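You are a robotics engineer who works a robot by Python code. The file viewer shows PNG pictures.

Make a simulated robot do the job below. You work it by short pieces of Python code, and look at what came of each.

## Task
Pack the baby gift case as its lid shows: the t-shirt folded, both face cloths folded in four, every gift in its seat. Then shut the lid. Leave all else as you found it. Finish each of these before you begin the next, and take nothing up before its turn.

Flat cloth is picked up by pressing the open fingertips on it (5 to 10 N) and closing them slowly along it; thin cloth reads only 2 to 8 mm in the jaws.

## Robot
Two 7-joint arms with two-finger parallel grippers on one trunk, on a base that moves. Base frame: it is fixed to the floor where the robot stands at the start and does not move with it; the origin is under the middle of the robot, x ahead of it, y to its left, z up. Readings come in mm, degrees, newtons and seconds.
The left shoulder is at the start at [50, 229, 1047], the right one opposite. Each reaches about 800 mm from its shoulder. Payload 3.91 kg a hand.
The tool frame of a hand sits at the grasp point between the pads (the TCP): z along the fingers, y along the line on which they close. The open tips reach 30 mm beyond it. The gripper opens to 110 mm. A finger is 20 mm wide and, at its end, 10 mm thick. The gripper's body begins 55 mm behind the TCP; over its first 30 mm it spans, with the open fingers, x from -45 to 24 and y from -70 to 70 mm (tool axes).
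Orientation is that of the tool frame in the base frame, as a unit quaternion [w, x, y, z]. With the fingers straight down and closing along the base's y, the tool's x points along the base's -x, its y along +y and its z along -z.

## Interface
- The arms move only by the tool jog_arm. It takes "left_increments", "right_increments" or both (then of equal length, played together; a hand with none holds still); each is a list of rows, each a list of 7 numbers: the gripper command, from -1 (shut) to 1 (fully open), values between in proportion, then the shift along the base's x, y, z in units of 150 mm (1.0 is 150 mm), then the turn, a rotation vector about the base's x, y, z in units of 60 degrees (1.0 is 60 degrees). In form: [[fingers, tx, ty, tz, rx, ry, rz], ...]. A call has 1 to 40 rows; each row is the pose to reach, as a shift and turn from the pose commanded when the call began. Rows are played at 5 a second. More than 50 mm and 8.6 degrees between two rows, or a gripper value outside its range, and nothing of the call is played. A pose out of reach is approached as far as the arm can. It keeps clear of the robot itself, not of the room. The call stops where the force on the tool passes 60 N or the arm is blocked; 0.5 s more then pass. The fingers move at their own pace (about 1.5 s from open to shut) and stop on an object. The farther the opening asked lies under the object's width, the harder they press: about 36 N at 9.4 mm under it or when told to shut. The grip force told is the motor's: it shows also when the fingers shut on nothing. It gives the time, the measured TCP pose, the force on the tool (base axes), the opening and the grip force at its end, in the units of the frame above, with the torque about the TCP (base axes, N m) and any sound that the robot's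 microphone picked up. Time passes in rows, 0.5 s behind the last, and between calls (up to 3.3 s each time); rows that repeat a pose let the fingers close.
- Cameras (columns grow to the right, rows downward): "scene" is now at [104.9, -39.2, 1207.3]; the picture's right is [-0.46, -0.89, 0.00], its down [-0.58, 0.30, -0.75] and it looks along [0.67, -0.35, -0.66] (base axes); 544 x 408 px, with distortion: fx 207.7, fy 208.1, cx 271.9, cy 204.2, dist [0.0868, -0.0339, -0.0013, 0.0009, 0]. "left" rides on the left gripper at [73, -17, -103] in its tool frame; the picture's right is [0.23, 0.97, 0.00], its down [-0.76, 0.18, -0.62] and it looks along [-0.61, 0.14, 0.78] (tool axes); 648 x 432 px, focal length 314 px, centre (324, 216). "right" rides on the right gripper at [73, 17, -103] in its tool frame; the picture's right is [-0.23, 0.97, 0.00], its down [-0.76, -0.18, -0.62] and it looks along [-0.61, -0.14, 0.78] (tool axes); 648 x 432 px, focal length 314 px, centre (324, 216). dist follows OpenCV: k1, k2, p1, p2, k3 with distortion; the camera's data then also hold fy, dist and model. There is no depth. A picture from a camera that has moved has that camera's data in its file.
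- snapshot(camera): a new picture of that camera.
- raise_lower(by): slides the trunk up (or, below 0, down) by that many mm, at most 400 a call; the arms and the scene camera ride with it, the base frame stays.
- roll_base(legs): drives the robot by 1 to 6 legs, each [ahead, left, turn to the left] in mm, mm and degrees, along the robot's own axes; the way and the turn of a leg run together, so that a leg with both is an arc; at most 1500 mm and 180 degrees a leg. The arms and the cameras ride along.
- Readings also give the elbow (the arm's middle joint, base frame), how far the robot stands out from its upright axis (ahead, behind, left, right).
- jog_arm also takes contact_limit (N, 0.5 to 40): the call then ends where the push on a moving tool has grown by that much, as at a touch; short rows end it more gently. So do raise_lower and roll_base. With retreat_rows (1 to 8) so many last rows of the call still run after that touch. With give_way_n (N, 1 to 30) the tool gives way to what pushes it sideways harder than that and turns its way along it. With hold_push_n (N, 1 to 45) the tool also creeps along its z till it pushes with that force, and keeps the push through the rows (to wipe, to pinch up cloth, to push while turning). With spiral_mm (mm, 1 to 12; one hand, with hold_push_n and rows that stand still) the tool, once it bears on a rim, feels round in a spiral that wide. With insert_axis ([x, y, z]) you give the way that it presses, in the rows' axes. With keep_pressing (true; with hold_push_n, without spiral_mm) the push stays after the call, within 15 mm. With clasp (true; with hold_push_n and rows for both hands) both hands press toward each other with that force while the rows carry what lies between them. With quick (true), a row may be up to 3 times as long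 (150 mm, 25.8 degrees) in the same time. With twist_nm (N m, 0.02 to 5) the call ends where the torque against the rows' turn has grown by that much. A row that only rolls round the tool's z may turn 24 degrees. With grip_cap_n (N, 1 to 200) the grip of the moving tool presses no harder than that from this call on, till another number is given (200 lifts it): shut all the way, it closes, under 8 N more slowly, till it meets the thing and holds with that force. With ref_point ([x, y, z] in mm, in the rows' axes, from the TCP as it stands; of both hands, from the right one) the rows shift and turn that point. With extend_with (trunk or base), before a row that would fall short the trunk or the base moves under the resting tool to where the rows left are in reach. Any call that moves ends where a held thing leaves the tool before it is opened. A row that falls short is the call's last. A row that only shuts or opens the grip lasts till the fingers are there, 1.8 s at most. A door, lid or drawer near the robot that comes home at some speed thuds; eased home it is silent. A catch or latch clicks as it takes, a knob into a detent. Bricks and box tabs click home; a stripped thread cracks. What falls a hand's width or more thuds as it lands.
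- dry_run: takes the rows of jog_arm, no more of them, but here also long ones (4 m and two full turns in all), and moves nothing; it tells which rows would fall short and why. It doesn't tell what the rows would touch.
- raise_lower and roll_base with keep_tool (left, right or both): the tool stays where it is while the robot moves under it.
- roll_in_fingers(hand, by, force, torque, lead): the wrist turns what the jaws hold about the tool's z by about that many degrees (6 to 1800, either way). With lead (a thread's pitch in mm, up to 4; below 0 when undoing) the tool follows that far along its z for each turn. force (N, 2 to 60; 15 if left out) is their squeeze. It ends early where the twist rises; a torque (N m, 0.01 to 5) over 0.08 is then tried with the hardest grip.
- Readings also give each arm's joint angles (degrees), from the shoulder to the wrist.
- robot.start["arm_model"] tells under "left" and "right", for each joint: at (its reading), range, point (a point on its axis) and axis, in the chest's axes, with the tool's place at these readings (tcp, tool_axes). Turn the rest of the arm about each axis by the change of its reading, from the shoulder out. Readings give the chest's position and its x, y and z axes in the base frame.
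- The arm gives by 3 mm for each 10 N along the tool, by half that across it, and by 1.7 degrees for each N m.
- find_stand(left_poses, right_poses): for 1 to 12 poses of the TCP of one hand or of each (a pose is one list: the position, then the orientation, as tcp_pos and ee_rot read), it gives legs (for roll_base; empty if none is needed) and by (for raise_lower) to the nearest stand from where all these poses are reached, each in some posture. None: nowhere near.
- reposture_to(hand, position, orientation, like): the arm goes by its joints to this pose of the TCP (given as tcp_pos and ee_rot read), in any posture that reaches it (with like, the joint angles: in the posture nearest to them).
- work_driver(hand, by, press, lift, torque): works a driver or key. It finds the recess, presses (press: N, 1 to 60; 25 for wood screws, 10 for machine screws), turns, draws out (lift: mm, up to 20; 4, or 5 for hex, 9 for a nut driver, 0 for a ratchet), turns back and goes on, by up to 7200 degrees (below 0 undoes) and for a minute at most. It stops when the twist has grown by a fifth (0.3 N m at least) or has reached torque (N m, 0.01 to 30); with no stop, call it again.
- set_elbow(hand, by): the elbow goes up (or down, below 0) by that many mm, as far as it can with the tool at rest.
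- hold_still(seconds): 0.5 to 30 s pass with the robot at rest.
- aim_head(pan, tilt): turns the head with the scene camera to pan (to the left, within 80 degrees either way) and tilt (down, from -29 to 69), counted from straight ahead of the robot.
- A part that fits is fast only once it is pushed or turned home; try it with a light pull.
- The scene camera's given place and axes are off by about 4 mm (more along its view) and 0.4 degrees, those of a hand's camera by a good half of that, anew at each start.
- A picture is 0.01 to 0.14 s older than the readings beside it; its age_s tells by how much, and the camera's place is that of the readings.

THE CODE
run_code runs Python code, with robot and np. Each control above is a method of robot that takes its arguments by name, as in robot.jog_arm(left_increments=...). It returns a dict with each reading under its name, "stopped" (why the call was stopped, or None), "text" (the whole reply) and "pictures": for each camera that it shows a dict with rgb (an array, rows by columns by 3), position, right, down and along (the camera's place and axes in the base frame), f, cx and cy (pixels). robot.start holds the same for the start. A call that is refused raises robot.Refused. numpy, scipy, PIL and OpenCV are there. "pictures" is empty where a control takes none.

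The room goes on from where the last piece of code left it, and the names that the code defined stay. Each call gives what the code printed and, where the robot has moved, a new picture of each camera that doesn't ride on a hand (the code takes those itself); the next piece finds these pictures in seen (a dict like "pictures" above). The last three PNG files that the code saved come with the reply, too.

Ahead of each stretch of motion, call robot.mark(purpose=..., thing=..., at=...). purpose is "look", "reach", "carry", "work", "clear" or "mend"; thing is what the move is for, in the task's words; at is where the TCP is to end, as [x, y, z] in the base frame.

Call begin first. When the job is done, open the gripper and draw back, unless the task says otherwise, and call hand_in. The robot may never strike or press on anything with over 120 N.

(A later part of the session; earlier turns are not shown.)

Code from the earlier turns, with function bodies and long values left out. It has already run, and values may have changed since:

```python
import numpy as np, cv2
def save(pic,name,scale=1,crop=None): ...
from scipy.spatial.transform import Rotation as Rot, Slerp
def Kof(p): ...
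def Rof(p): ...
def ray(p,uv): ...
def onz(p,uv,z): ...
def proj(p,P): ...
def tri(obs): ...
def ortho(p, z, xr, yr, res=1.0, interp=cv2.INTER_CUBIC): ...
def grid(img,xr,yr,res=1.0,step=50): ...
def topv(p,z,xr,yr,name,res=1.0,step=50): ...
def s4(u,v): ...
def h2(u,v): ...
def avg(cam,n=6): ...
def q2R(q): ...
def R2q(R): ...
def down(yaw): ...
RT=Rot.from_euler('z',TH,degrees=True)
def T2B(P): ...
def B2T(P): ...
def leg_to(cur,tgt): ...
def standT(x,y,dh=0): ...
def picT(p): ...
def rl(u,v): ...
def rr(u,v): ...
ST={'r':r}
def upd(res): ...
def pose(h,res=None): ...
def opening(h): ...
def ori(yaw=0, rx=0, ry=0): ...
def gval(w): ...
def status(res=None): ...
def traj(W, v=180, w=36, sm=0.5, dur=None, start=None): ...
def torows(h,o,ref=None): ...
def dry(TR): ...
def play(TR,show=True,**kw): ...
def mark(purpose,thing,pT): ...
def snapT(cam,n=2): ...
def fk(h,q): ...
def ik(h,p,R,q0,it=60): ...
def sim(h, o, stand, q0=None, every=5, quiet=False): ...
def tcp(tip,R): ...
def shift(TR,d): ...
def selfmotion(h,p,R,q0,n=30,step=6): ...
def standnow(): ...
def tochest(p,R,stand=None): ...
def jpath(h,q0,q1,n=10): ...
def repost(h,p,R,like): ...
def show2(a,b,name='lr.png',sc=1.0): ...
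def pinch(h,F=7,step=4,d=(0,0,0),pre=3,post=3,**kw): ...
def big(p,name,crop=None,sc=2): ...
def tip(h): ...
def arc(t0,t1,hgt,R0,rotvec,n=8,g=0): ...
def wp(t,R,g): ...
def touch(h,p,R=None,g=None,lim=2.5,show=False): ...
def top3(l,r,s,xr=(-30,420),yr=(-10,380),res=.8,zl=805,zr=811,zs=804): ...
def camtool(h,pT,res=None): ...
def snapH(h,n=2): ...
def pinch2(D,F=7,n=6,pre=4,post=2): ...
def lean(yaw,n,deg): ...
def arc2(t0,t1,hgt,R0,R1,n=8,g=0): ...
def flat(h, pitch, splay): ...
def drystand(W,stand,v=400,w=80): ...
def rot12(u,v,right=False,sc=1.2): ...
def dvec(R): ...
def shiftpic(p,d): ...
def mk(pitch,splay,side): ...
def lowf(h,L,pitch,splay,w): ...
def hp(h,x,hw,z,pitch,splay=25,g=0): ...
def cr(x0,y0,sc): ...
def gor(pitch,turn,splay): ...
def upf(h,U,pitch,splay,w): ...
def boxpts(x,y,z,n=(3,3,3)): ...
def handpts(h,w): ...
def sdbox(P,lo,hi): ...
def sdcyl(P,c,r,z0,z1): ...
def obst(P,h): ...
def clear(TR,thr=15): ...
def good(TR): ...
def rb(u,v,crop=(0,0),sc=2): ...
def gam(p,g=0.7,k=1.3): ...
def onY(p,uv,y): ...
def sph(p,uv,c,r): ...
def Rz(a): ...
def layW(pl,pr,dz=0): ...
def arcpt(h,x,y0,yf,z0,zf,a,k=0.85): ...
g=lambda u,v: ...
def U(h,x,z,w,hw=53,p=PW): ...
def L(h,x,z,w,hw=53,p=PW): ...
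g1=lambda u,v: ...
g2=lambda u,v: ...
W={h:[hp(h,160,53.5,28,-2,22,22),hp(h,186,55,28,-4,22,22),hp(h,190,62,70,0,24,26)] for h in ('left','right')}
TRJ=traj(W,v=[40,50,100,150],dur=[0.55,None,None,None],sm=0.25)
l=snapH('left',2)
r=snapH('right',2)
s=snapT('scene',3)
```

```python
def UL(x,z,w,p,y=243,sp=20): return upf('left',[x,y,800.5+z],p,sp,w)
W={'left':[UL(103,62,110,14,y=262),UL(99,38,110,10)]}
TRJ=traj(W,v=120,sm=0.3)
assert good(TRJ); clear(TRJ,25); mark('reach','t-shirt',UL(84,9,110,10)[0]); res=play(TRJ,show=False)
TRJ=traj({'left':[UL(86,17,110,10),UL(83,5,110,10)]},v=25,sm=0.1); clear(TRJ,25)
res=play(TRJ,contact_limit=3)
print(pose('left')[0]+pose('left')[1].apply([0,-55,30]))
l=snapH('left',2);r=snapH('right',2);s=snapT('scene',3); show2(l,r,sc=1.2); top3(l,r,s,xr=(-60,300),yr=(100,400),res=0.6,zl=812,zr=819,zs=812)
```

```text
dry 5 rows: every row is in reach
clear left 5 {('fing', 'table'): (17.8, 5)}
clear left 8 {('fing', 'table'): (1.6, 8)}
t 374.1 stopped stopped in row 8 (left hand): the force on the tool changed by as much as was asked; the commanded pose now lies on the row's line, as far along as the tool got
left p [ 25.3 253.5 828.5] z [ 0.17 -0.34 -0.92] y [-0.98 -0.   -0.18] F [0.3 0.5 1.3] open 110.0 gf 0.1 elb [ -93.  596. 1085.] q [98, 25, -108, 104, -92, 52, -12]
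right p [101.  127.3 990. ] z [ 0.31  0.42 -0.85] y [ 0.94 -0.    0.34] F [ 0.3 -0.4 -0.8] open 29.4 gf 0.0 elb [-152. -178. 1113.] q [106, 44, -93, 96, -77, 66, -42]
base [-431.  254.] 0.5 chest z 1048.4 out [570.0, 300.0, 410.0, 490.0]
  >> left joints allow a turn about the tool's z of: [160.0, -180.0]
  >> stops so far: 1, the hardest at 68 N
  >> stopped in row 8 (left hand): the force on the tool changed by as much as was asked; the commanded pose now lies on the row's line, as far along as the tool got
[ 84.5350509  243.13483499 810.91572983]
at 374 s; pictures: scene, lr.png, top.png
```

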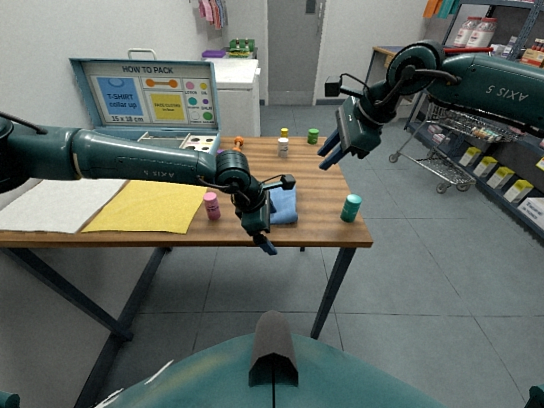

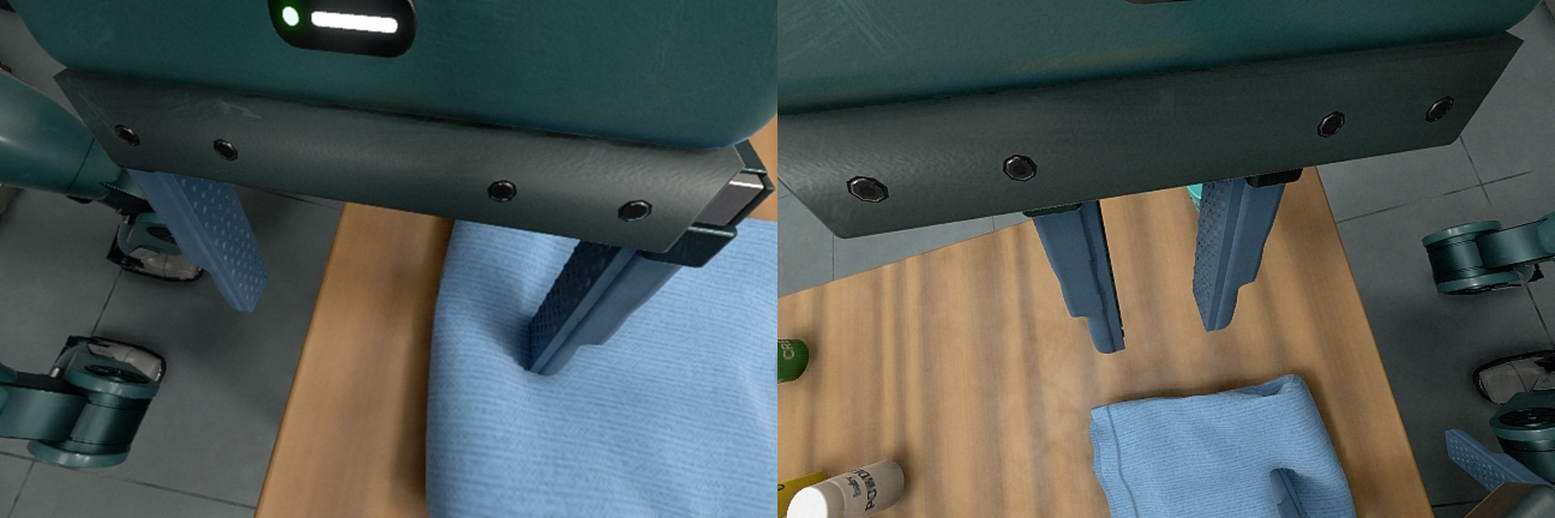

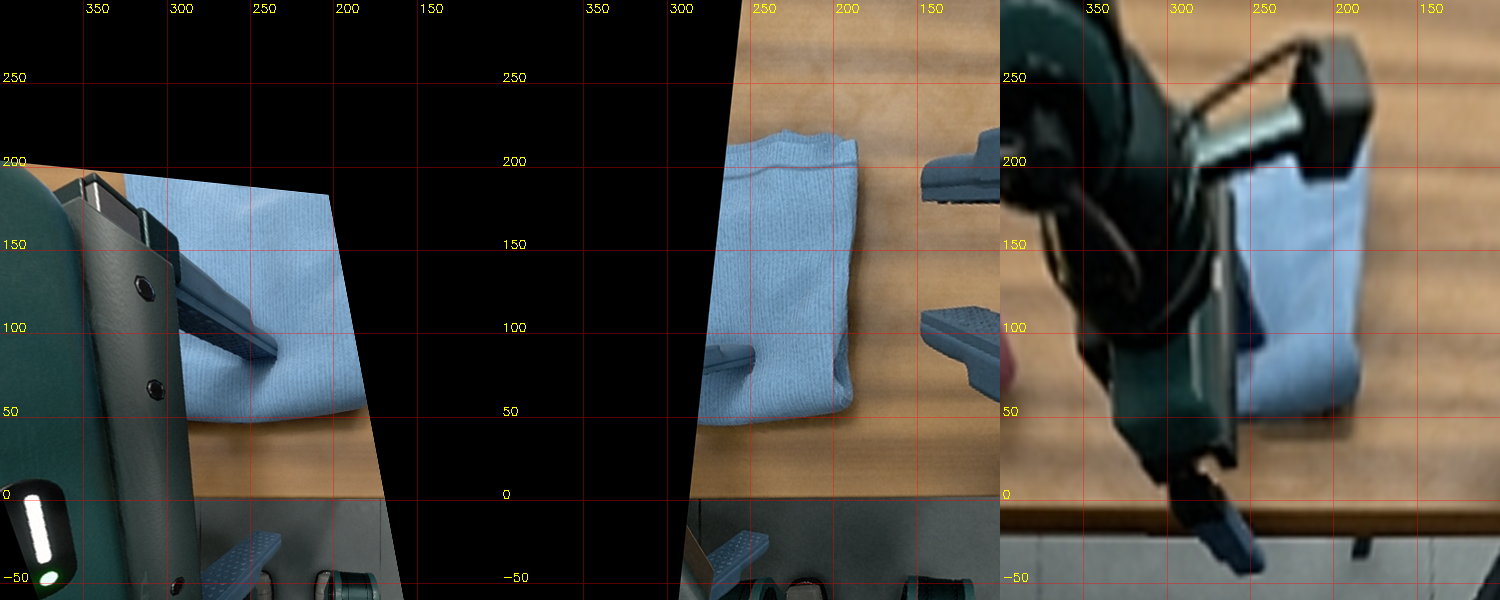

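```python
W={'left':[UL(60,10.2,108,22),UL(12,10.2,86,41),UL(6,11.5,52,41),UL(0,14,24,41)]}
TRJ=traj(W,v=70,sm=0.2)
assert good(TRJ); clear(TRJ,25); mark('work','t-shirt',W['left'][-1][0]); res=play(TRJ)
l=snapH('left',2);r=snapH('right',2);s=snapT('scene',3); show2(l,r,sc=1.2); save(s,'s.png',10,crop=(225,185,320,275))
```

```text
dry 11 rows: every row is in reach
clear left 11 {('fing', 'table'): (7.0, 2)}
t 377.6 stopped None
left p [-28.7 253.6 827.4] z [ 0.61 -0.34 -0.71] y [-0.76  0.   -0.65] F [ 0.2  0.5 -0.6] open 23.6 gf 0.2 elb [ -90.  593. 1071.] q [96, 25, -114, 129, -148, 66, 27]
right p [101.1 127.3 990.1] z [ 0.31  0.42 -0.85] y [ 0.94 -0.    0.34] F [ 0.4 -0.5 -0.5] open 29.4 gf 0.1 elb [-152. -178. 1113.] q [106, 44, -93, 96, -77, 65, -42]
base [-431.  254.] 0.5 chest z 1049.6 out [570.0, 300.0, 410.0, 490.0]
  >> left joints allow a turn about the tool's z of: [250.0, -200.0]
  >> stops so far: 1, the hardest at 68 N
at 378 s; pictures: scene, lr.png, s.png
```

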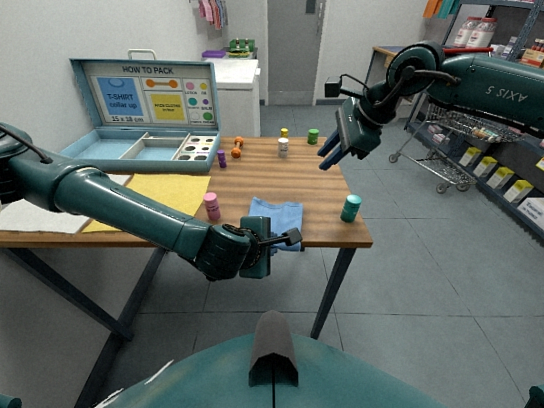

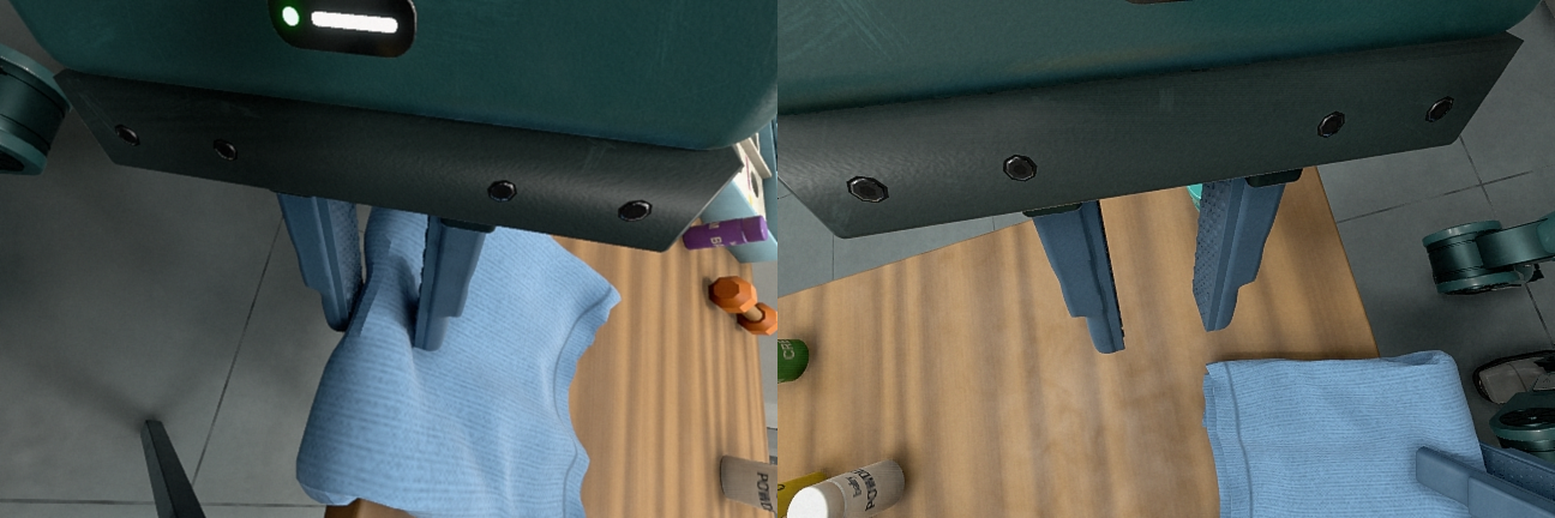

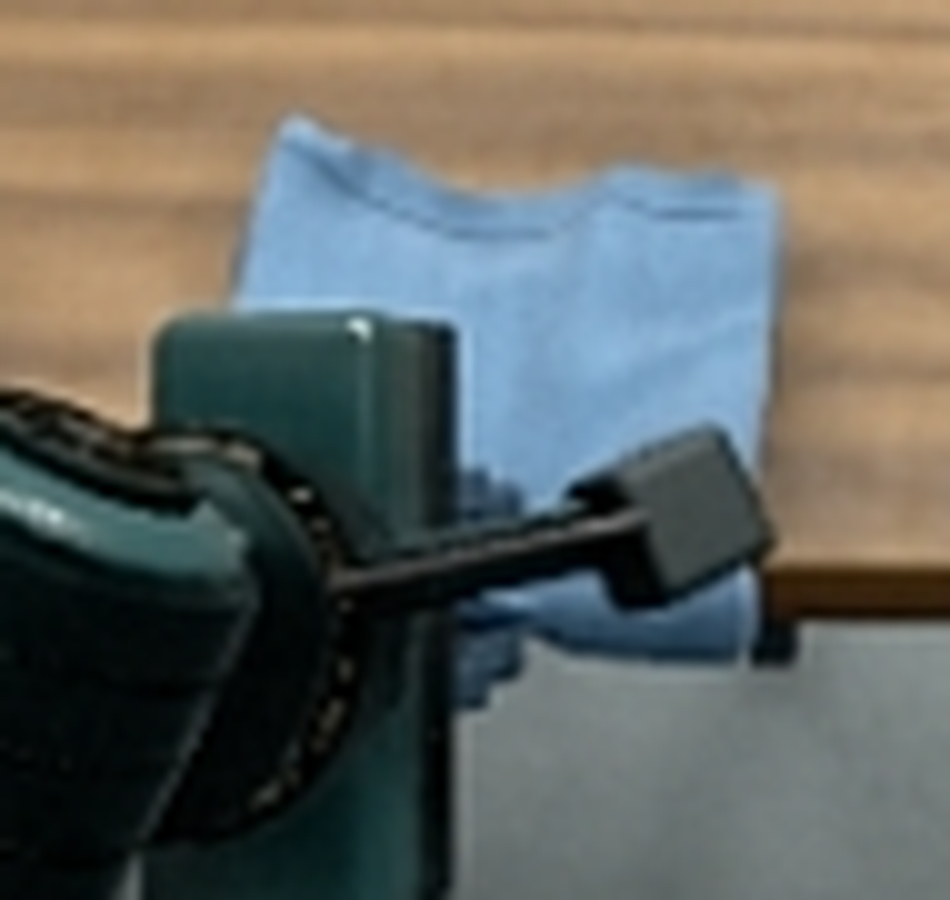

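```python
o=[UL(0,15,12,41),UL(-1,16,0,41),UL(-1,17,0,41),UL(-1,19,0,41)]
res=play({'left':o}); assert not res['stopped']
W={'left':[UL(10,80,0,32),UL(55,165,0,18),UL(75,200,0,12,y=255)],'right':[wp([100,110,985],flat('right',20,25),30),wp([80,60,1000],flat('right',20,22),30),wp([70,40,1005],flat('right',20,20),30)]}
TRJ=traj(W,v=140,sm=0.4)
assert good(TRJ); clear(TRJ,25); mark('carry','t-shirt',[345,860,846]); res=play(TRJ)
l=snapH('left',2);r=snapH('right',2);s=snapT('scene',3); show2(l,r,sc=1.2); save(s,'s.png',7,crop=(200,100,340,250))
```

```text
t 378.7 stopped None
left p [-18.9 252.5 840.6] z [ 0.62 -0.34 -0.71] y [-0.75  0.   -0.66] F [-0.   0.8 -0.9] open 7.8 gf 15.3 elb [ -91.  595. 1080.] q [98, 25, -113, 128, -146, 65, 25]
right p [101.1 127.2 990. ] z [ 0.31  0.42 -0.85] y [ 0.94 -0.    0.34] F [ 0.4 -0.5 -0.6] open 29.4 gf 0.2 elb [-152. -178. 1113.] q [106, 44, -93, 96, -77, 65, -42]
base [-431.  254.] 0.5 chest z 1049.6 out [570.0, 300.0, 410.0, 490.0]
  >> left joints allow a turn about the tool's z of: [250.0, -200.0]
  >> stops so far: 1, the hardest at 68 N
dry 10 rows: every row is in reach
clear left 10 {('fing', 'table'): (12.6, 1)}
clear right 10 {}
t 381.3 stopped None
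left p [  68.8  265.  1028.2] z [ 0.2  -0.34 -0.92] y [-0.98 -0.01 -0.21] F [-0.1  0.6 -0.8] open 7.4 gf 14.5 elb [-113.  591. 1164.] q [114, 25, -94, 89, -70, 73, -27]
right p [  60.5   29.6 1032.2] z [ 0.32  0.34 -0.88] y [0.94 0.   0.34] F [ 0.3 -0.3 -0.6] open 29.4 gf 0.0 elb [-213. -230. 1114.] q [111, 58, -90, 102, -74, 77, -48]
base [-431.  254.] 0.5 chest z 1048.8 out [550.0, 300.0, 400.0, 540.0]
  >> left joints allow a turn about the tool's z of: [140.0, -230.0]
  >> right joints allow a turn about the tool's z of: [220.0, -120.0]
  >> stops so far: 1, the hardest at 68 N
at 382 s; pictures: scene, lr.png, s.png
```

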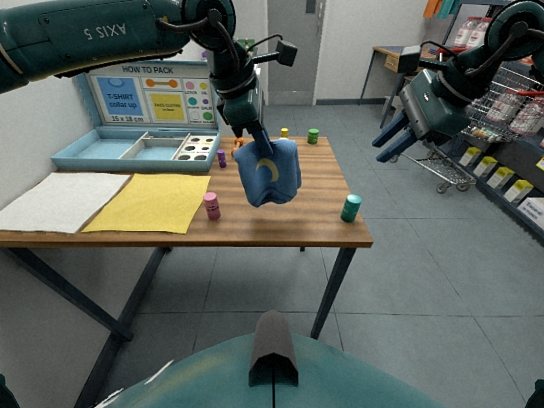

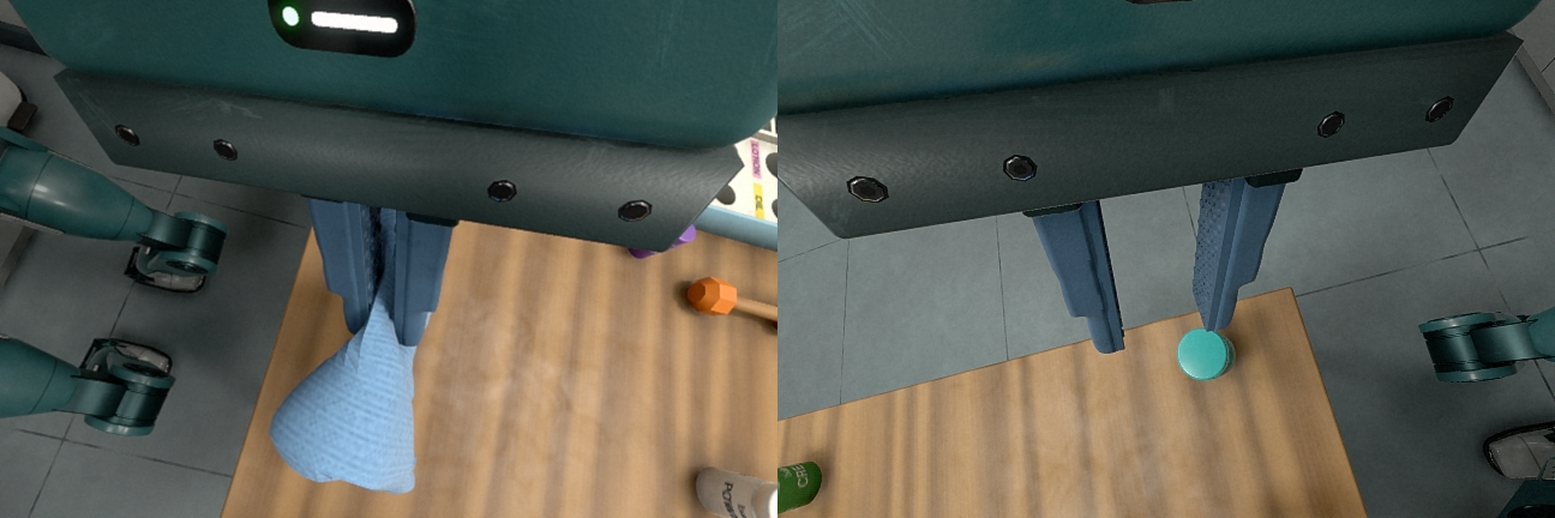

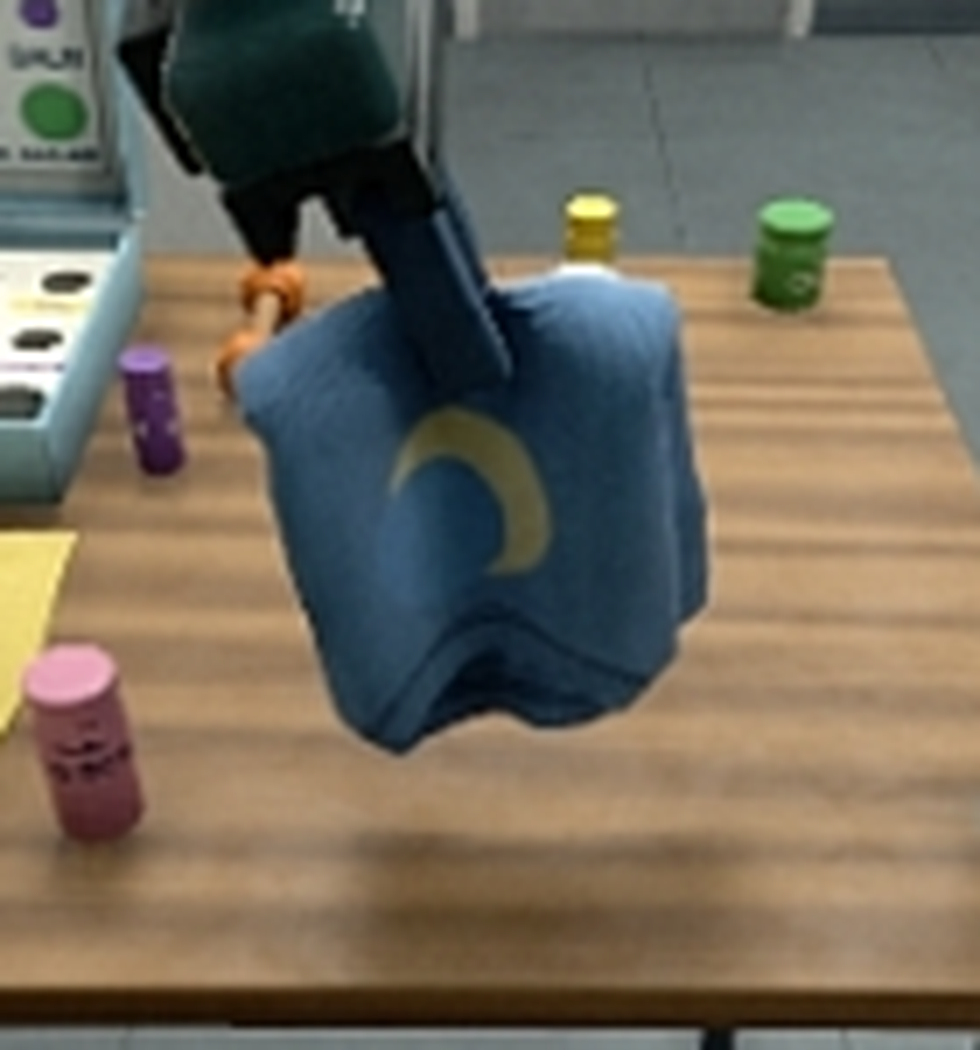

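```python
tgt=(-205,400,0,1199)
st=standnow(); d=np.array([tgt[0]-st[0],tgt[1]-st[1],tgt[3]-st[3]])
p0,R0=pose('left')
SPL=12
Wc=[wp([330,560,1110],gor(10,60,14),0),wp([400,730,1060],gor(14,125,12),0),wp([470,856,1010],gor(22,180,SPL),0)]
Wlay=[wp([505,856,958],gor(26,180,SPL),0),wp([472,856,935],gor(28,180,SPL),0),wp([430,856,900],gor(28,180,SPL),0),wp([392,856,862],gor(28,180,SPL),0),wp([362,856,822],gor(28,180,SPL),0)]
TRs=traj({'left':Wc+Wlay},v=180,w=42,start={'left':(p0+d,R0,0)})
sim('left',TRs['left'],tgt,every=4)
best={}
for i,(p,R,w) in enumerate(TRs['left']):
    for part,pp in handpts('left',8).items():
        for k,dd in obst(R.apply(pp)+p,'left').items():
            if dd.min()<best.get((part,k),(40,))[0]: best[(part,k)]=(round(dd.min(),1),i)
print(best,len(TRs['left']))
```

```text
left 0 [ 295.  417. 1177.] q [114, 25, -95, 89, -71, 72, -25] err 0.0 0.0 elb [ 110.  742. 1315.] wr [ 256.  482. 1351.]
left 4 [ 307.  489. 1158.] q [117, 35, -102, 98, -77, 69, 2] err 0.0 0.0 elb [  83.  790. 1316.] wr [ 246.  538. 1331.]
left 8 [ 323.  572. 1135.] q [119, 43, -109, 100, -84, 70, 30] err 0.0 0.0 elb [  58.  825. 1311.] wr [ 250.  593. 1309.]
left 12 [ 357.  654. 1110.] q [118, 47, -114, 95, -90, 69, 54] err 0.0 0.0 elb [  46.  845. 1297.] wr [ 277.  652. 1282.]
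left 16 [ 393.  735. 1083.] q [114, 48, -117, 83, -93, 68, 76] err 0.0 0.0 elb [  50.  848. 1282.] wr [ 316.  711. 1256.]
left 20 [ 435.  808. 1054.] q [107, 45, -117, 65, -91, 64, 94] err 0.0 0.0 elb [  69.  835. 1259.] wr [ 362.  774. 1226.]
left 24 [475. 850. 989.] q [95, 38, -115, 44, -87, 54, 103] err 0.0 0.0 elb [ 100.  806. 1213.] wr [ 395.  810. 1157.]
left 28 [387. 850. 895.] q [95, 54, -125, 75, -108, 41, 130] err 0.0 0.0 elb [  42.  869. 1203.] wr [ 299.  810. 1059.]
left 31 [348. 850. 848.] q [90, 57, -127, 81, -119, 37, 141] err 0.1 0.0 elb [  27.  880. 1188.] wr [ 261.  810. 1012.]
{('fing', 'table'): (np.float64(13.1), 31), ('body', 'case'): (np.float64(22.6), 31), ('fing', 'case'): (np.float64(14.7), 31)} 32
at 382 s; pictures: none, as the robot has not moved
```

```python
res=upd(robot.raise_lower(by=150)); assert not res['stopped']
cur=ST['r']['robot x, y, heading']
res=upd(robot.roll_base(legs=[leg_to(cur,standT(-207,385,0))])); status(); assert not res['stopped']
TRJ=traj({'left':Wc},v=180,w=42)
good(TRJ); clear(TRJ,40); sim('left',TRJ['left'],standnow(),every=8)
```

```text
t 387.1 stopped None
left p [ 295.4  388.4 1177.5] z [ 0.19 -0.35 -0.92] y [-0.98  0.   -0.21] F [ 0.   0.6 -1.1] open 7.4 gf 14.5 elb [ 116.  717. 1314.] q [114, 25, -94, 89, -70, 73, -27]
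right p [ 284.9  152.2 1181.6] z [ 0.32  0.34 -0.88] y [ 0.94 -0.01  0.34] F [ 0.4 -0.4 -0.5] open 29.4 gf 0.1 elb [   7. -105. 1267.] q [112, 58, -91, 102, -74, 77, -48]
base [-202.  380.] -0.5 chest z 1199.2 out [550.0, 300.0, 400.0, 550.0]
  >> stops so far: 1, the hardest at 68 N
dry 25 rows: every row is in reach
clear left 25 {}
left 0 [ 296.  394. 1176.] q [114, 25, -95, 90, -71, 72, -25] err 0.0 0.0 elb [ 115.  721. 1314.] wr [ 258.  459. 1351.]
left 8 [ 322.  567. 1136.] q [119, 46, -108, 102, -84, 71, 26] err 0.0 0.0 elb [  53.  817. 1305.] wr [ 249.  590. 1310.]
left 16 [ 390.  729. 1086.] q [114, 51, -116, 85, -94, 68, 71] err 0.0 0.0 elb [  43.  838. 1277.] wr [ 313.  706. 1258.]
left 24 [ 459.  850. 1037.] q [101, 42, -114, 46, -87, 63, 98] err 0.1 0.0 elb [  90.  800. 1236.] wr [ 389.  810. 1210.]
at 387 s; pictures: scene
```

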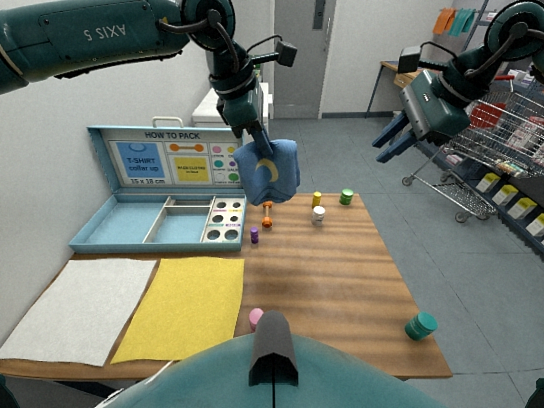

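```python
sA=snapT('scene',6)
res=play(TRJ)
l=snapH('left',3);s=snapT('scene',4); big(l,'l.png',sc=2); save(s,'s.png',5,crop=(50,90,250,270))
```

```text
t 396.4 stopped None
left p [ 458.6  849.6 1037.9] z [ 0.37  0.21 -0.91] y [ 0.93 -0.01  0.38] F [ 0.1  0.3 -0.7] open 6.5 gf 10.7 elb [  90.  803. 1234.] q [100, 43, -112, 47, -88, 64, 99]
right p [ 285.   152.3 1181.7] z [ 0.32  0.34 -0.88] y [ 0.94 -0.01  0.34] F [ 0.3 -0.4 -0.5] open 29.4 gf 0.1 elb [   8. -105. 1267.] q [112, 58, -91, 102, -74, 77, -48]
base [-202.  380.] -0.5 chest z 1198.4 out [690.0, 300.0, 560.0, 550.0]
  >> left joints allow a turn about the tool's z of: [270.0, -70.0]
  >> stops so far: 1, the hardest at 68 N
at 397 s; pictures: scene, l.png, s.png
```

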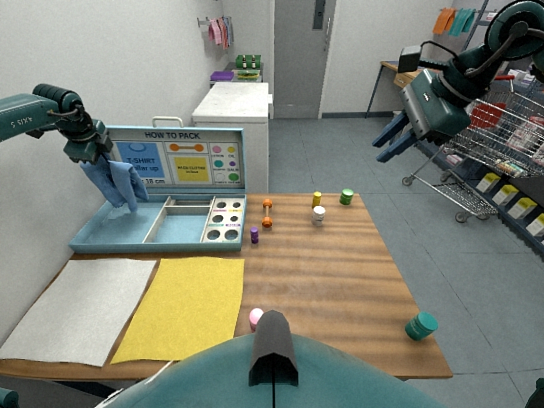

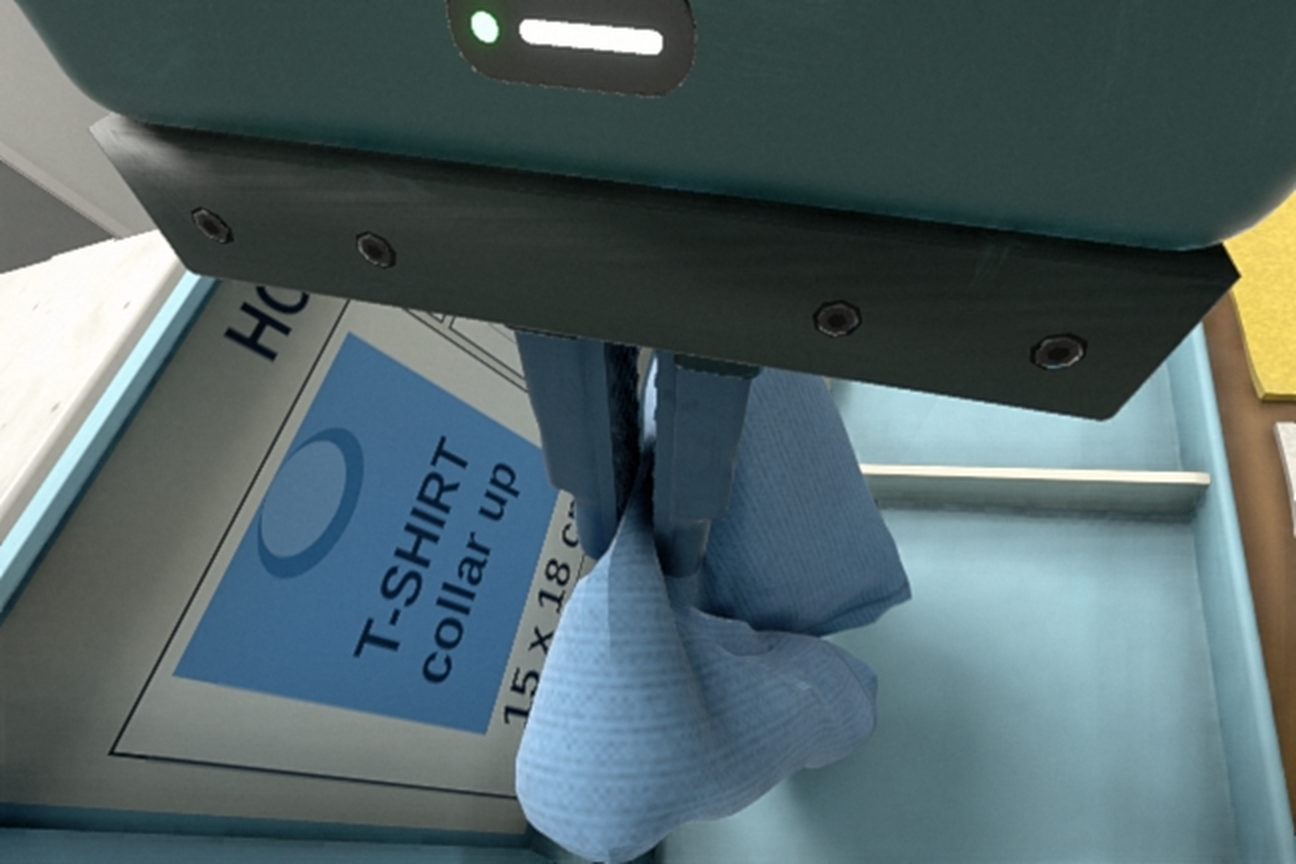

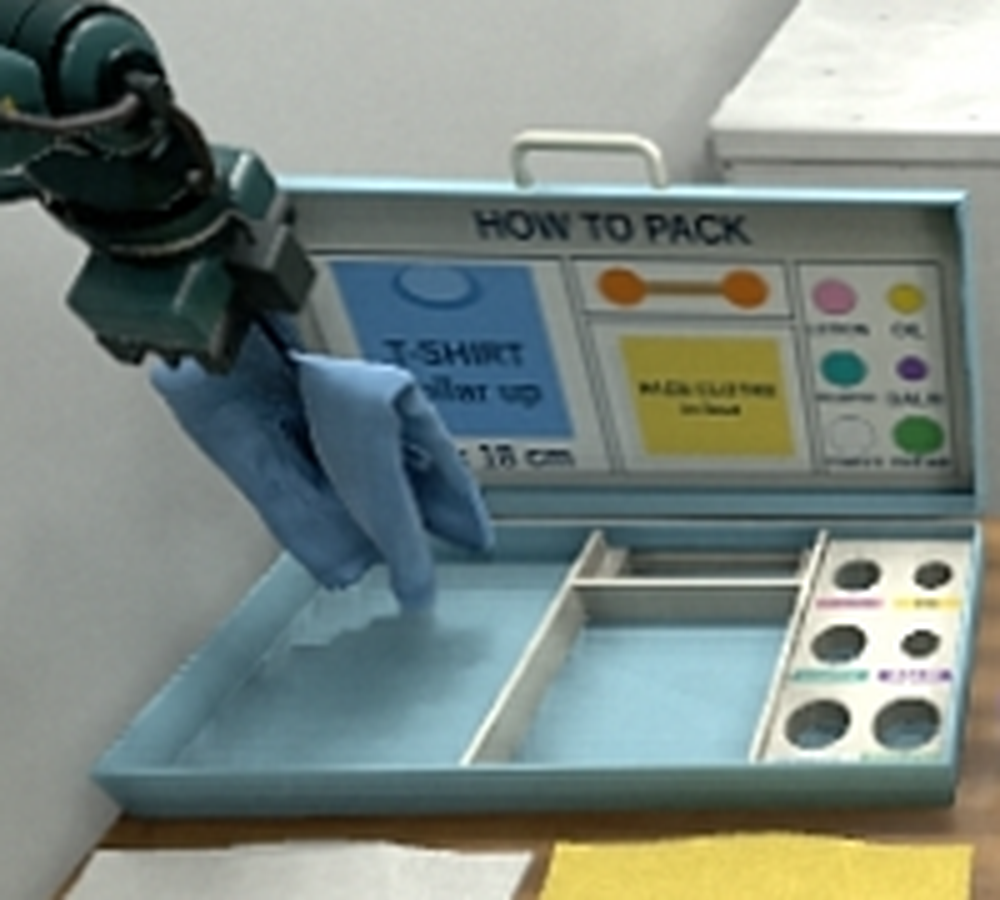

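```python
f=cr(50,90,5)
for a,b in [((910,598),(415,612)),((877,690),(335,588)),((1208,480),(465,762))]:
    print(tri([(l,rb(*a)),(s,f(*b))]))
print('divider',onz(l,rb(1208,480),841).round(),onz(l,rb(870,470),841).round())
print('front rim',onz(l,rb(1205,340),846).round(),onz(l,rb(1292,840),846).round())
print('floor front',onz(l,rb(1192,520),804).round(),onz(l,rb(1238,860),804).round())
print(tip('left'))
print([onz(s,f(*p),848).round() for p in [(93,775),(955,768),(465,762),(598,530)]])
```

```text
(array([420.20244222, 829.52366429, 869.90965846]), [array([-1.4, -1.3]), array([ 0.4, -0.3])])
(array([426.10026595, 870.63922299, 888.58601885]), [array([-4.6, -4.8]), array([ 1.3, -0.8])])
(array([314.92759854, 762.10585417, 845.35389396]), [array([-0.6, -0.4]), array([ 0.2, -0.1])])
divider [314. 760. 841.] [445. 759. 841.]
front rim [308. 694. 846.] [311. 885. 846.]
floor front [312. 762. 804.] [315. 893. 804.]
[ 469.60263368  855.95297729 1010.73607654]
[array([307., 965., 848.]), array([302., 469., 848.]), array([312., 760., 848.]), array([529., 760., 848.])]
at 397 s; pictures: none, as the robot has not moved
```

```python
W={'left':[wp([345,850,1030],gor(-14,180,14),0)]}
TRJ=traj(W,v=130,w=36,sm=0.4)
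ok=good(TRJ); clear(TRJ,40); sim('left',TRJ['left'],standnow(),every=3)
if ok:
    mark('mend','t-shirt',W['left'][-1][0]); play(TRJ)
l=snapH('left',3);s=snapT('scene',4); big(l,'l.png',sc=2); save(s,'s.png',5,crop=(20,70,220,270))
```

```text
dry 8 rows: every row is in reach
clear left 8 {}
left 0 [ 454.  849. 1039.] q [101, 42, -113, 47, -88, 65, 98] err 0.1 0.0 elb [  89.  802. 1236.] wr [ 389.  809. 1213.]
left 3 [ 405.  846. 1048.] q [103, 41, -115, 45, -85, 83, 94] err 0.0 0.0 elb [  92.  795. 1247.] wr [ 392.  803. 1233.]
left 6 [ 357.  843. 1057.] q [105, 39, -118, 44, -83, 98, 90] err 0.0 0.0 elb [  96.  788. 1252.] wr [ 396.  797. 1237.]
left 7 [ 352.  843. 1058.] q [105, 39, -118, 44, -82, 100, 89] err 0.1 0.0 elb [  97.  787. 1253.] wr [ 397.  797. 1237.]
t 399.0 stopped None
left p [ 352.   843.6 1058.6] z [-0.24  0.24 -0.94] y [ 0.97  0.01 -0.24] F [-0.2  0.1 -0.6] open 6.2 gf 9.8 elb [  97.  789. 1251.] q [104, 39, -116, 44, -84, 100, 90]
right p [ 285.   152.3 1181.8] z [ 0.32  0.34 -0.88] y [ 0.94 -0.01  0.34] F [ 0.2 -0.5 -0.5] open 29.4 gf 0.0 elb [   8. -105. 1267.] q [112, 58, -91, 102, -74, 77, -48]
base [-202.  380.] -0.5 chest z 1198.4 out [640.0, 300.0, 540.0, 550.0]
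  >> left joints allow a turn about the tool's z of: [260.0, -80.0]
  >> stops so far: 1, the hardest at 68 N
at 399 s; pictures: scene, l.png, s.png
```

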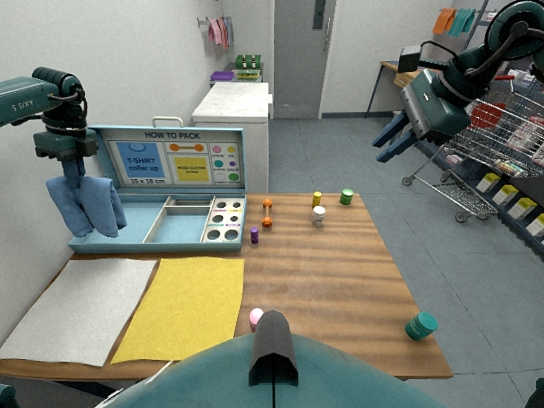

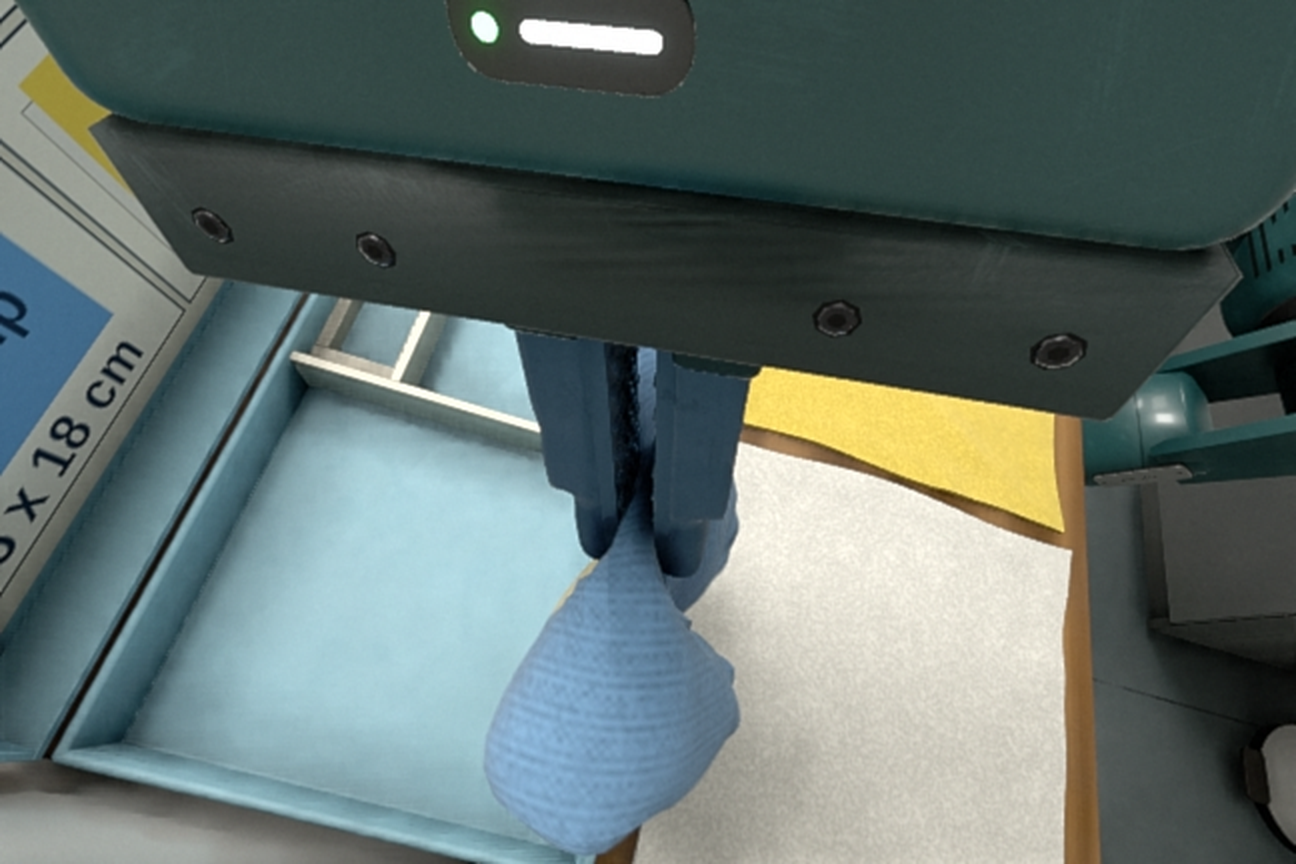

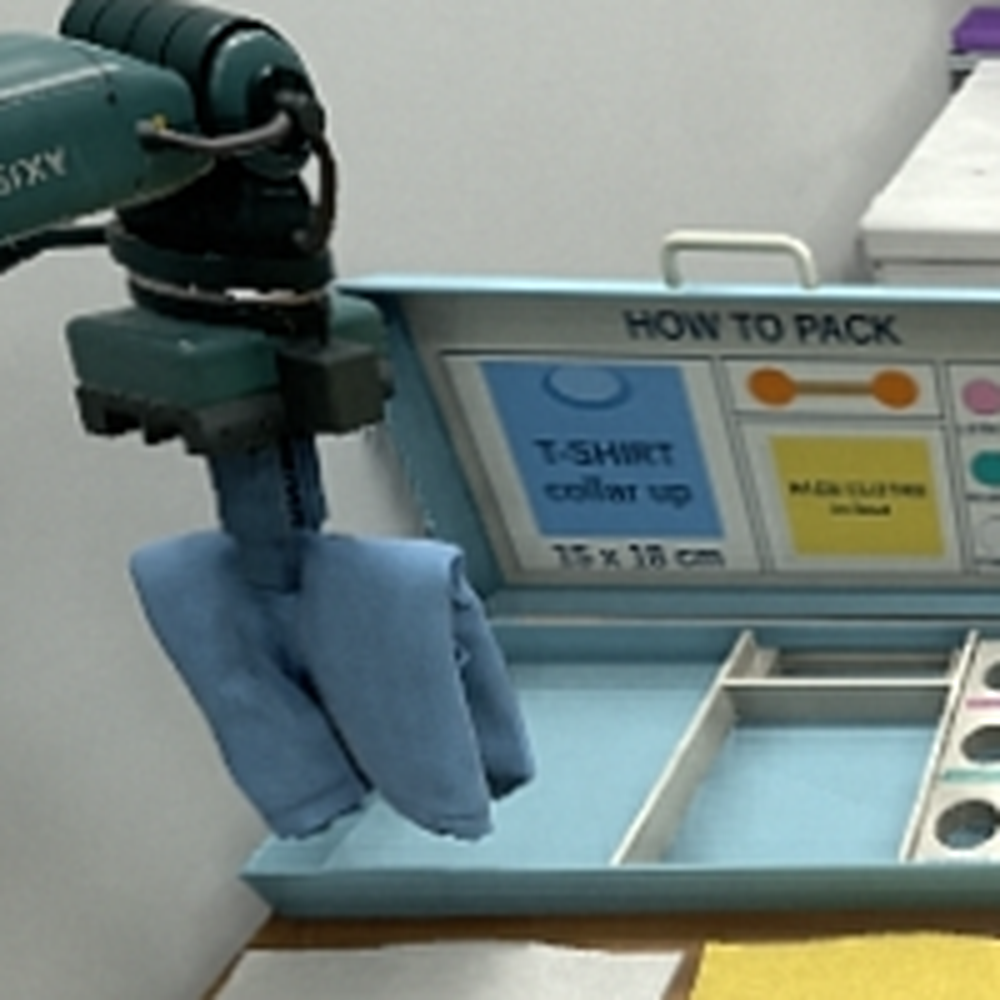

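```python
def fs(h,ps):
    P=[[float(x) for x in T2B(p)]+list(R2q(RT*R)) for p,R,_ in ps]
    res=robot.find_stand(**{h+'_poses':P}); print(res['text']); return res
for X in (450,475,500):
    fs('left',[wp([X,856,945],gor(-8,180,14),0),wp([310,856,870],gor(25,180,14),0),wp([365,856,822],gor(28,180,14),0)])
print(ST['r']['robot x, y, heading'],standnow())
```

```text
legs: [[75.0, 150.0, 0.0]]
by: 0.0
legs: [[0.0, 150.0, 0.0], [0.0, 0.0, -30.0]]
by: 0.0
legs: [[0.0, 225.0, 0.0], [0.0, 0.0, -30.0]]
by: 0.0
[848.7, 219.7, -98.1] (np.float64(-203.34959034783284), np.float64(380.0442001996197), -0.5, np.float64(1198.4))
at 400 s; pictures: scene
```

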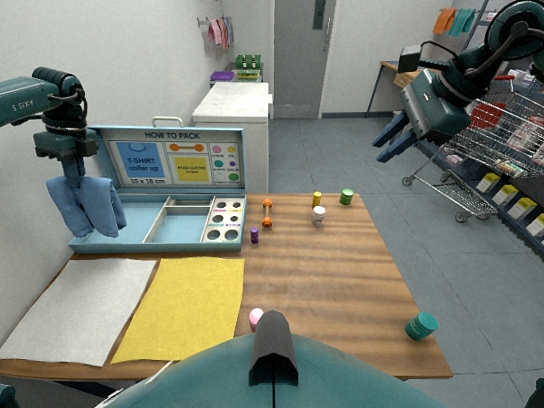

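```python
st=np.array(standnow()); tg=np.array([-200,480,-25,1198.4])
q=np.array(ST['r']['left_joint angles']); p,R=pose('left')
for a in np.linspace(0,1,6):
    q=sim('left',[(p,R,0)],tuple(st*(1-a)+tg*a),q0=q)
Wlay=[wp([478,856,990],gor(-8,180,14),0),wp([486,856,945],gor(-8,180,14),0),wp([450,856,930],gor(-3,180,14),0),wp([400,856,895],gor(10,180,13),0),wp([352,856,862],gor(22,180,12),0),wp([356,856,826],gor(28,180,12),0)]
TRs=traj({'left':Wlay},v=110,w=30)
sim('left',TRs['left'],tuple(tg),q0=q,every=2); clear(TRs,40)
```

```text
left 0 [ 352.  844. 1059.] q [104, 39, -116, 43, -83, 100, 89] err 0.0 0.0 elb [  97.  787. 1250.] wr [ 397.  798. 1237.]
left 0 [ 352.  844. 1059.] q [108, 49, -118, 56, -84, 101, 97] err 0.1 0.0 elb [  98.  824. 1256.] wr [ 397.  798. 1238.]
left 0 [ 352.  844. 1059.] q [112, 57, -119, 65, -85, 102, 102] err 0.1 0.0 elb [ 102.  854. 1257.] wr [ 397.  798. 1238.]
left 0 [ 352.  844. 1059.] q [116, 66, -122, 73, -86, 104, 107] err 0.1 0.0 elb [ 108.  878. 1253.] wr [ 397.  798. 1238.]
left 0 [ 352.  844. 1059.] q [122, 73, -124, 80, -88, 106, 111] err 0.1 0.0 elb [ 114.  900. 1244.] wr [ 397.  798. 1237.]
left 0 [ 352.  844. 1059.] q [129, 81, -128, 85, -91, 110, 115] err 0.1 0.0 elb [ 122.  918. 1229.] wr [ 397.  798. 1237.]
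left 0 [ 357.  844. 1057.] q [128, 81, -127, 84, -91, 109, 114] err 0.1 0.0 elb [ 125.  916. 1230.] wr [ 401.  798. 1236.]
left 2 [ 387.  845. 1048.] q [120, 76, -123, 77, -91, 105, 111] err 0.0 0.0 elb [ 144.  900. 1234.] wr [ 427.  800. 1228.]
left 4 [ 427.  847. 1036.] q [113, 69, -120, 65, -89, 99, 106] err 0.0 0.0 elb [ 170.  873. 1237.] wr [ 461.  801. 1217.]
left 6 [ 466.  848. 1022.] q [106, 62, -119, 50, -87, 94, 100] err 0.0 0.0 elb [ 198.  840. 1233.] wr [ 494.  802. 1204.]
left 8 [485. 849. 992.] q [99, 57, -118, 41, -84, 90, 96] err 0.0 0.0 elb [ 213.  816. 1218.] wr [ 511.  803. 1175.]
left 10 [467. 849. 965.] q [100, 64, -119, 55, -87, 84, 104] err 0.0 0.0 elb [ 193.  849. 1215.] wr [ 483.  803. 1149.]
left 12 [430. 849. 945.] q [104, 76, -121, 76, -96, 78, 116] err 0.0 0.0 elb [ 149.  898. 1210.] wr [ 423.  804. 1130.]
left 14 [394. 849. 923.] q [105, 87, -122, 92, -107, 71, 127] err 0.0 0.0 elb [ 103.  932. 1196.] wr [ 361.  807. 1105.]
left 16 [359. 850. 900.] q [103, 96, -124, 105, -120, 64, 136] err 0.0 0.0 elb [  60.  953. 1184.] wr [ 301.  809. 1076.]
left 18 [342. 850. 869.] q [99, 99, -129, 109, -134, 54, 148] err 0.0 0.0 elb [  45.  959. 1181.] wr [ 263.  810. 1037.]
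left 20 [342. 850. 852.] q [97, 97, -132, 108, -140, 49, 156] err 0.1 0.1 elb [  52.  957. 1182.] wr [ 255.  810. 1016.]
clear left 21 {('body', 'lid'): (22.4, 9), ('fing', 'case'): (15.3, 21), ('fing', 'table'): (19.0, 21), ('body', 'case'): (29.2, 21)}
at 400 s; pictures: none, as the robot has not moved
```

```python
def elbmax(h,o,stand,q0):
    Rc=Rot.from_euler('z',stand[2],degrees=True); c=np.array([stand[0],stand[1],stand[3]]); q=np.array(q0); m=-1e9; e=0
    for p,R,g in o:
        q,ep,er,pts=ik(h,Rc.inv().apply(p-c),Rc.inv()*R,q); m=max(m,(Rc.apply(pts[3])+c)[1]); e=max(e,ep)
    return round(m),round(e,1),q
for tg in [(-175,400,-15),(-160,390,-10),(-180,380,-20),(-185,410,-20),(-145,390,0),(-190,380,-25)]:
  tg=np.array(tg+(1198.4,)); q=np.array(ST['r']['left_joint angles'])
  for a in np.linspace(0,1,6): m,e,q=elbmax('left',[(p,R,0)],st*(1-a)+tg*a,q)
  out=[]
  for X in (465,480):
    Wlay[0]=wp([X-8,856,990],gor(-8,180,14),0); Wlay[1]=wp([X,856,945],gor(-8,180,14),0)
    out.append(elbmax('left',traj({'left':Wlay},v=110,w=30)['left'],tg,q)[:2])
  print(tg,m,out)
```

```text
[-175.   400.   -15.  1198.4] 863 [(906, np.float64(0.4)), (906, np.float64(0.3))]
[-160.   390.   -10.  1198.4] 858 [(903, np.float64(0.3)), (903, np.float64(0.4))]
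[-180.   380.   -20.  1198.4] 846 [(882, np.float64(0.2)), (882, np.float64(0.3))]
[-185.   410.   -20.  1198.4] 869 [(908, np.float64(0.2)), (908, np.float64(0.3))]
[-145.   390.     0.  1198.4] 851 [(848, np.float64(97.0)), (848, np.float64(97.2))]
[-190.   380.   -25.  1198.4] 839 [(871, np.float64(0.2)), (871, np.float64(0.2))]
at 400 s; pictures: none, as the robot has not moved
```

```python
cur=ST['r']['robot x, y, heading']
mark('carry','t-shirt',[345,850,850])
res=upd(robot.roll_base(legs=[leg_to(cur,standT(-195,385,-25))],keep_tool='left')); status()
Wlay=[wp([474,856,995],gor(-8,180,14),0),wp([484,856,950],gor(-8,180,14),0),wp([452,856,928],gor(-4,180,14),0),wp([410,856,898],gor(8,180,13),0)]
TRJ=traj({'left':Wlay},v=[130,80,70,70],w=30,sm=0.3)
good(TRJ); clear(TRJ,40); sim('left',TRJ['left'],standnow(),every=3)
l=snapH('left',3);s=snapT('scene',4); big(l,'l.png',sc=2)
```

```text
t 403.8 stopped None
left p [ 351.1  842.7 1058.6] z [-0.24  0.24 -0.94] y [ 0.97  0.   -0.24] F [-0.2  0.2 -0.7] open 6.2 gf 10.3 elb [ 100.  841. 1205.] q [124, 89, -117, 76, -102, 112, 98]
right p [ 152.5  -24.7 1181.6] z [ 0.44  0.18 -0.88] y [ 0.85 -0.4   0.34] F [-0.1 -0.4 -0.6] open 29.4 gf 0.0 elb [-207. -144. 1267.] q [112, 58, -91, 103, -74, 77, -48]
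base [-195.  385.] -25.4 chest z 1199.5 out [530.0, 300.0, 720.0, 550.0]
  >> stops so far: 1, the hardest at 68 N
dry 17 rows: every row is in reach
clear left 17 {('body', 'lid'): (21.5, 9)}
left 0 [ 359.  843. 1056.] q [122, 88, -117, 74, -102, 111, 97] err 0.2 0.0 elb [ 106.  836. 1208.] wr [ 403.  797. 1236.]
left 3 [ 429.  846. 1037.] q [108, 74, -113, 52, -96, 99, 90] err 0.0 0.0 elb [ 162.  793. 1224.] wr [ 462.  800. 1219.]
left 6 [ 481.  849. 1009.] q [95, 58, -111, 21, -88, 91, 77] err 0.1 0.0 elb [ 218.  720. 1207.] wr [ 507.  803. 1192.]
left 9 [477. 849. 972.] q [91, 62, -111, 29, -87, 86, 82] err 0.0 0.0 elb [ 208.  738. 1195.] wr [ 499.  803. 1155.]
left 12 [443. 849. 950.] q [95, 77, -112, 57, -93, 79, 96] err 0.0 0.0 elb [ 153.  802. 1200.] wr [ 447.  804. 1135.]
left 15 [410. 849. 929.] q [96, 89, -113, 75, -101, 70, 106] err 0.0 0.0 elb [ 100.  840. 1194.] wr [ 387.  806. 1113.]
left 16 [406. 849. 927.] q [96, 91, -113, 77, -102, 69, 107] err 0.2 0.0 elb [  94.  844. 1193.] wr [ 380.  806. 1110.]
at 404 s; pictures: scene, l.png
```

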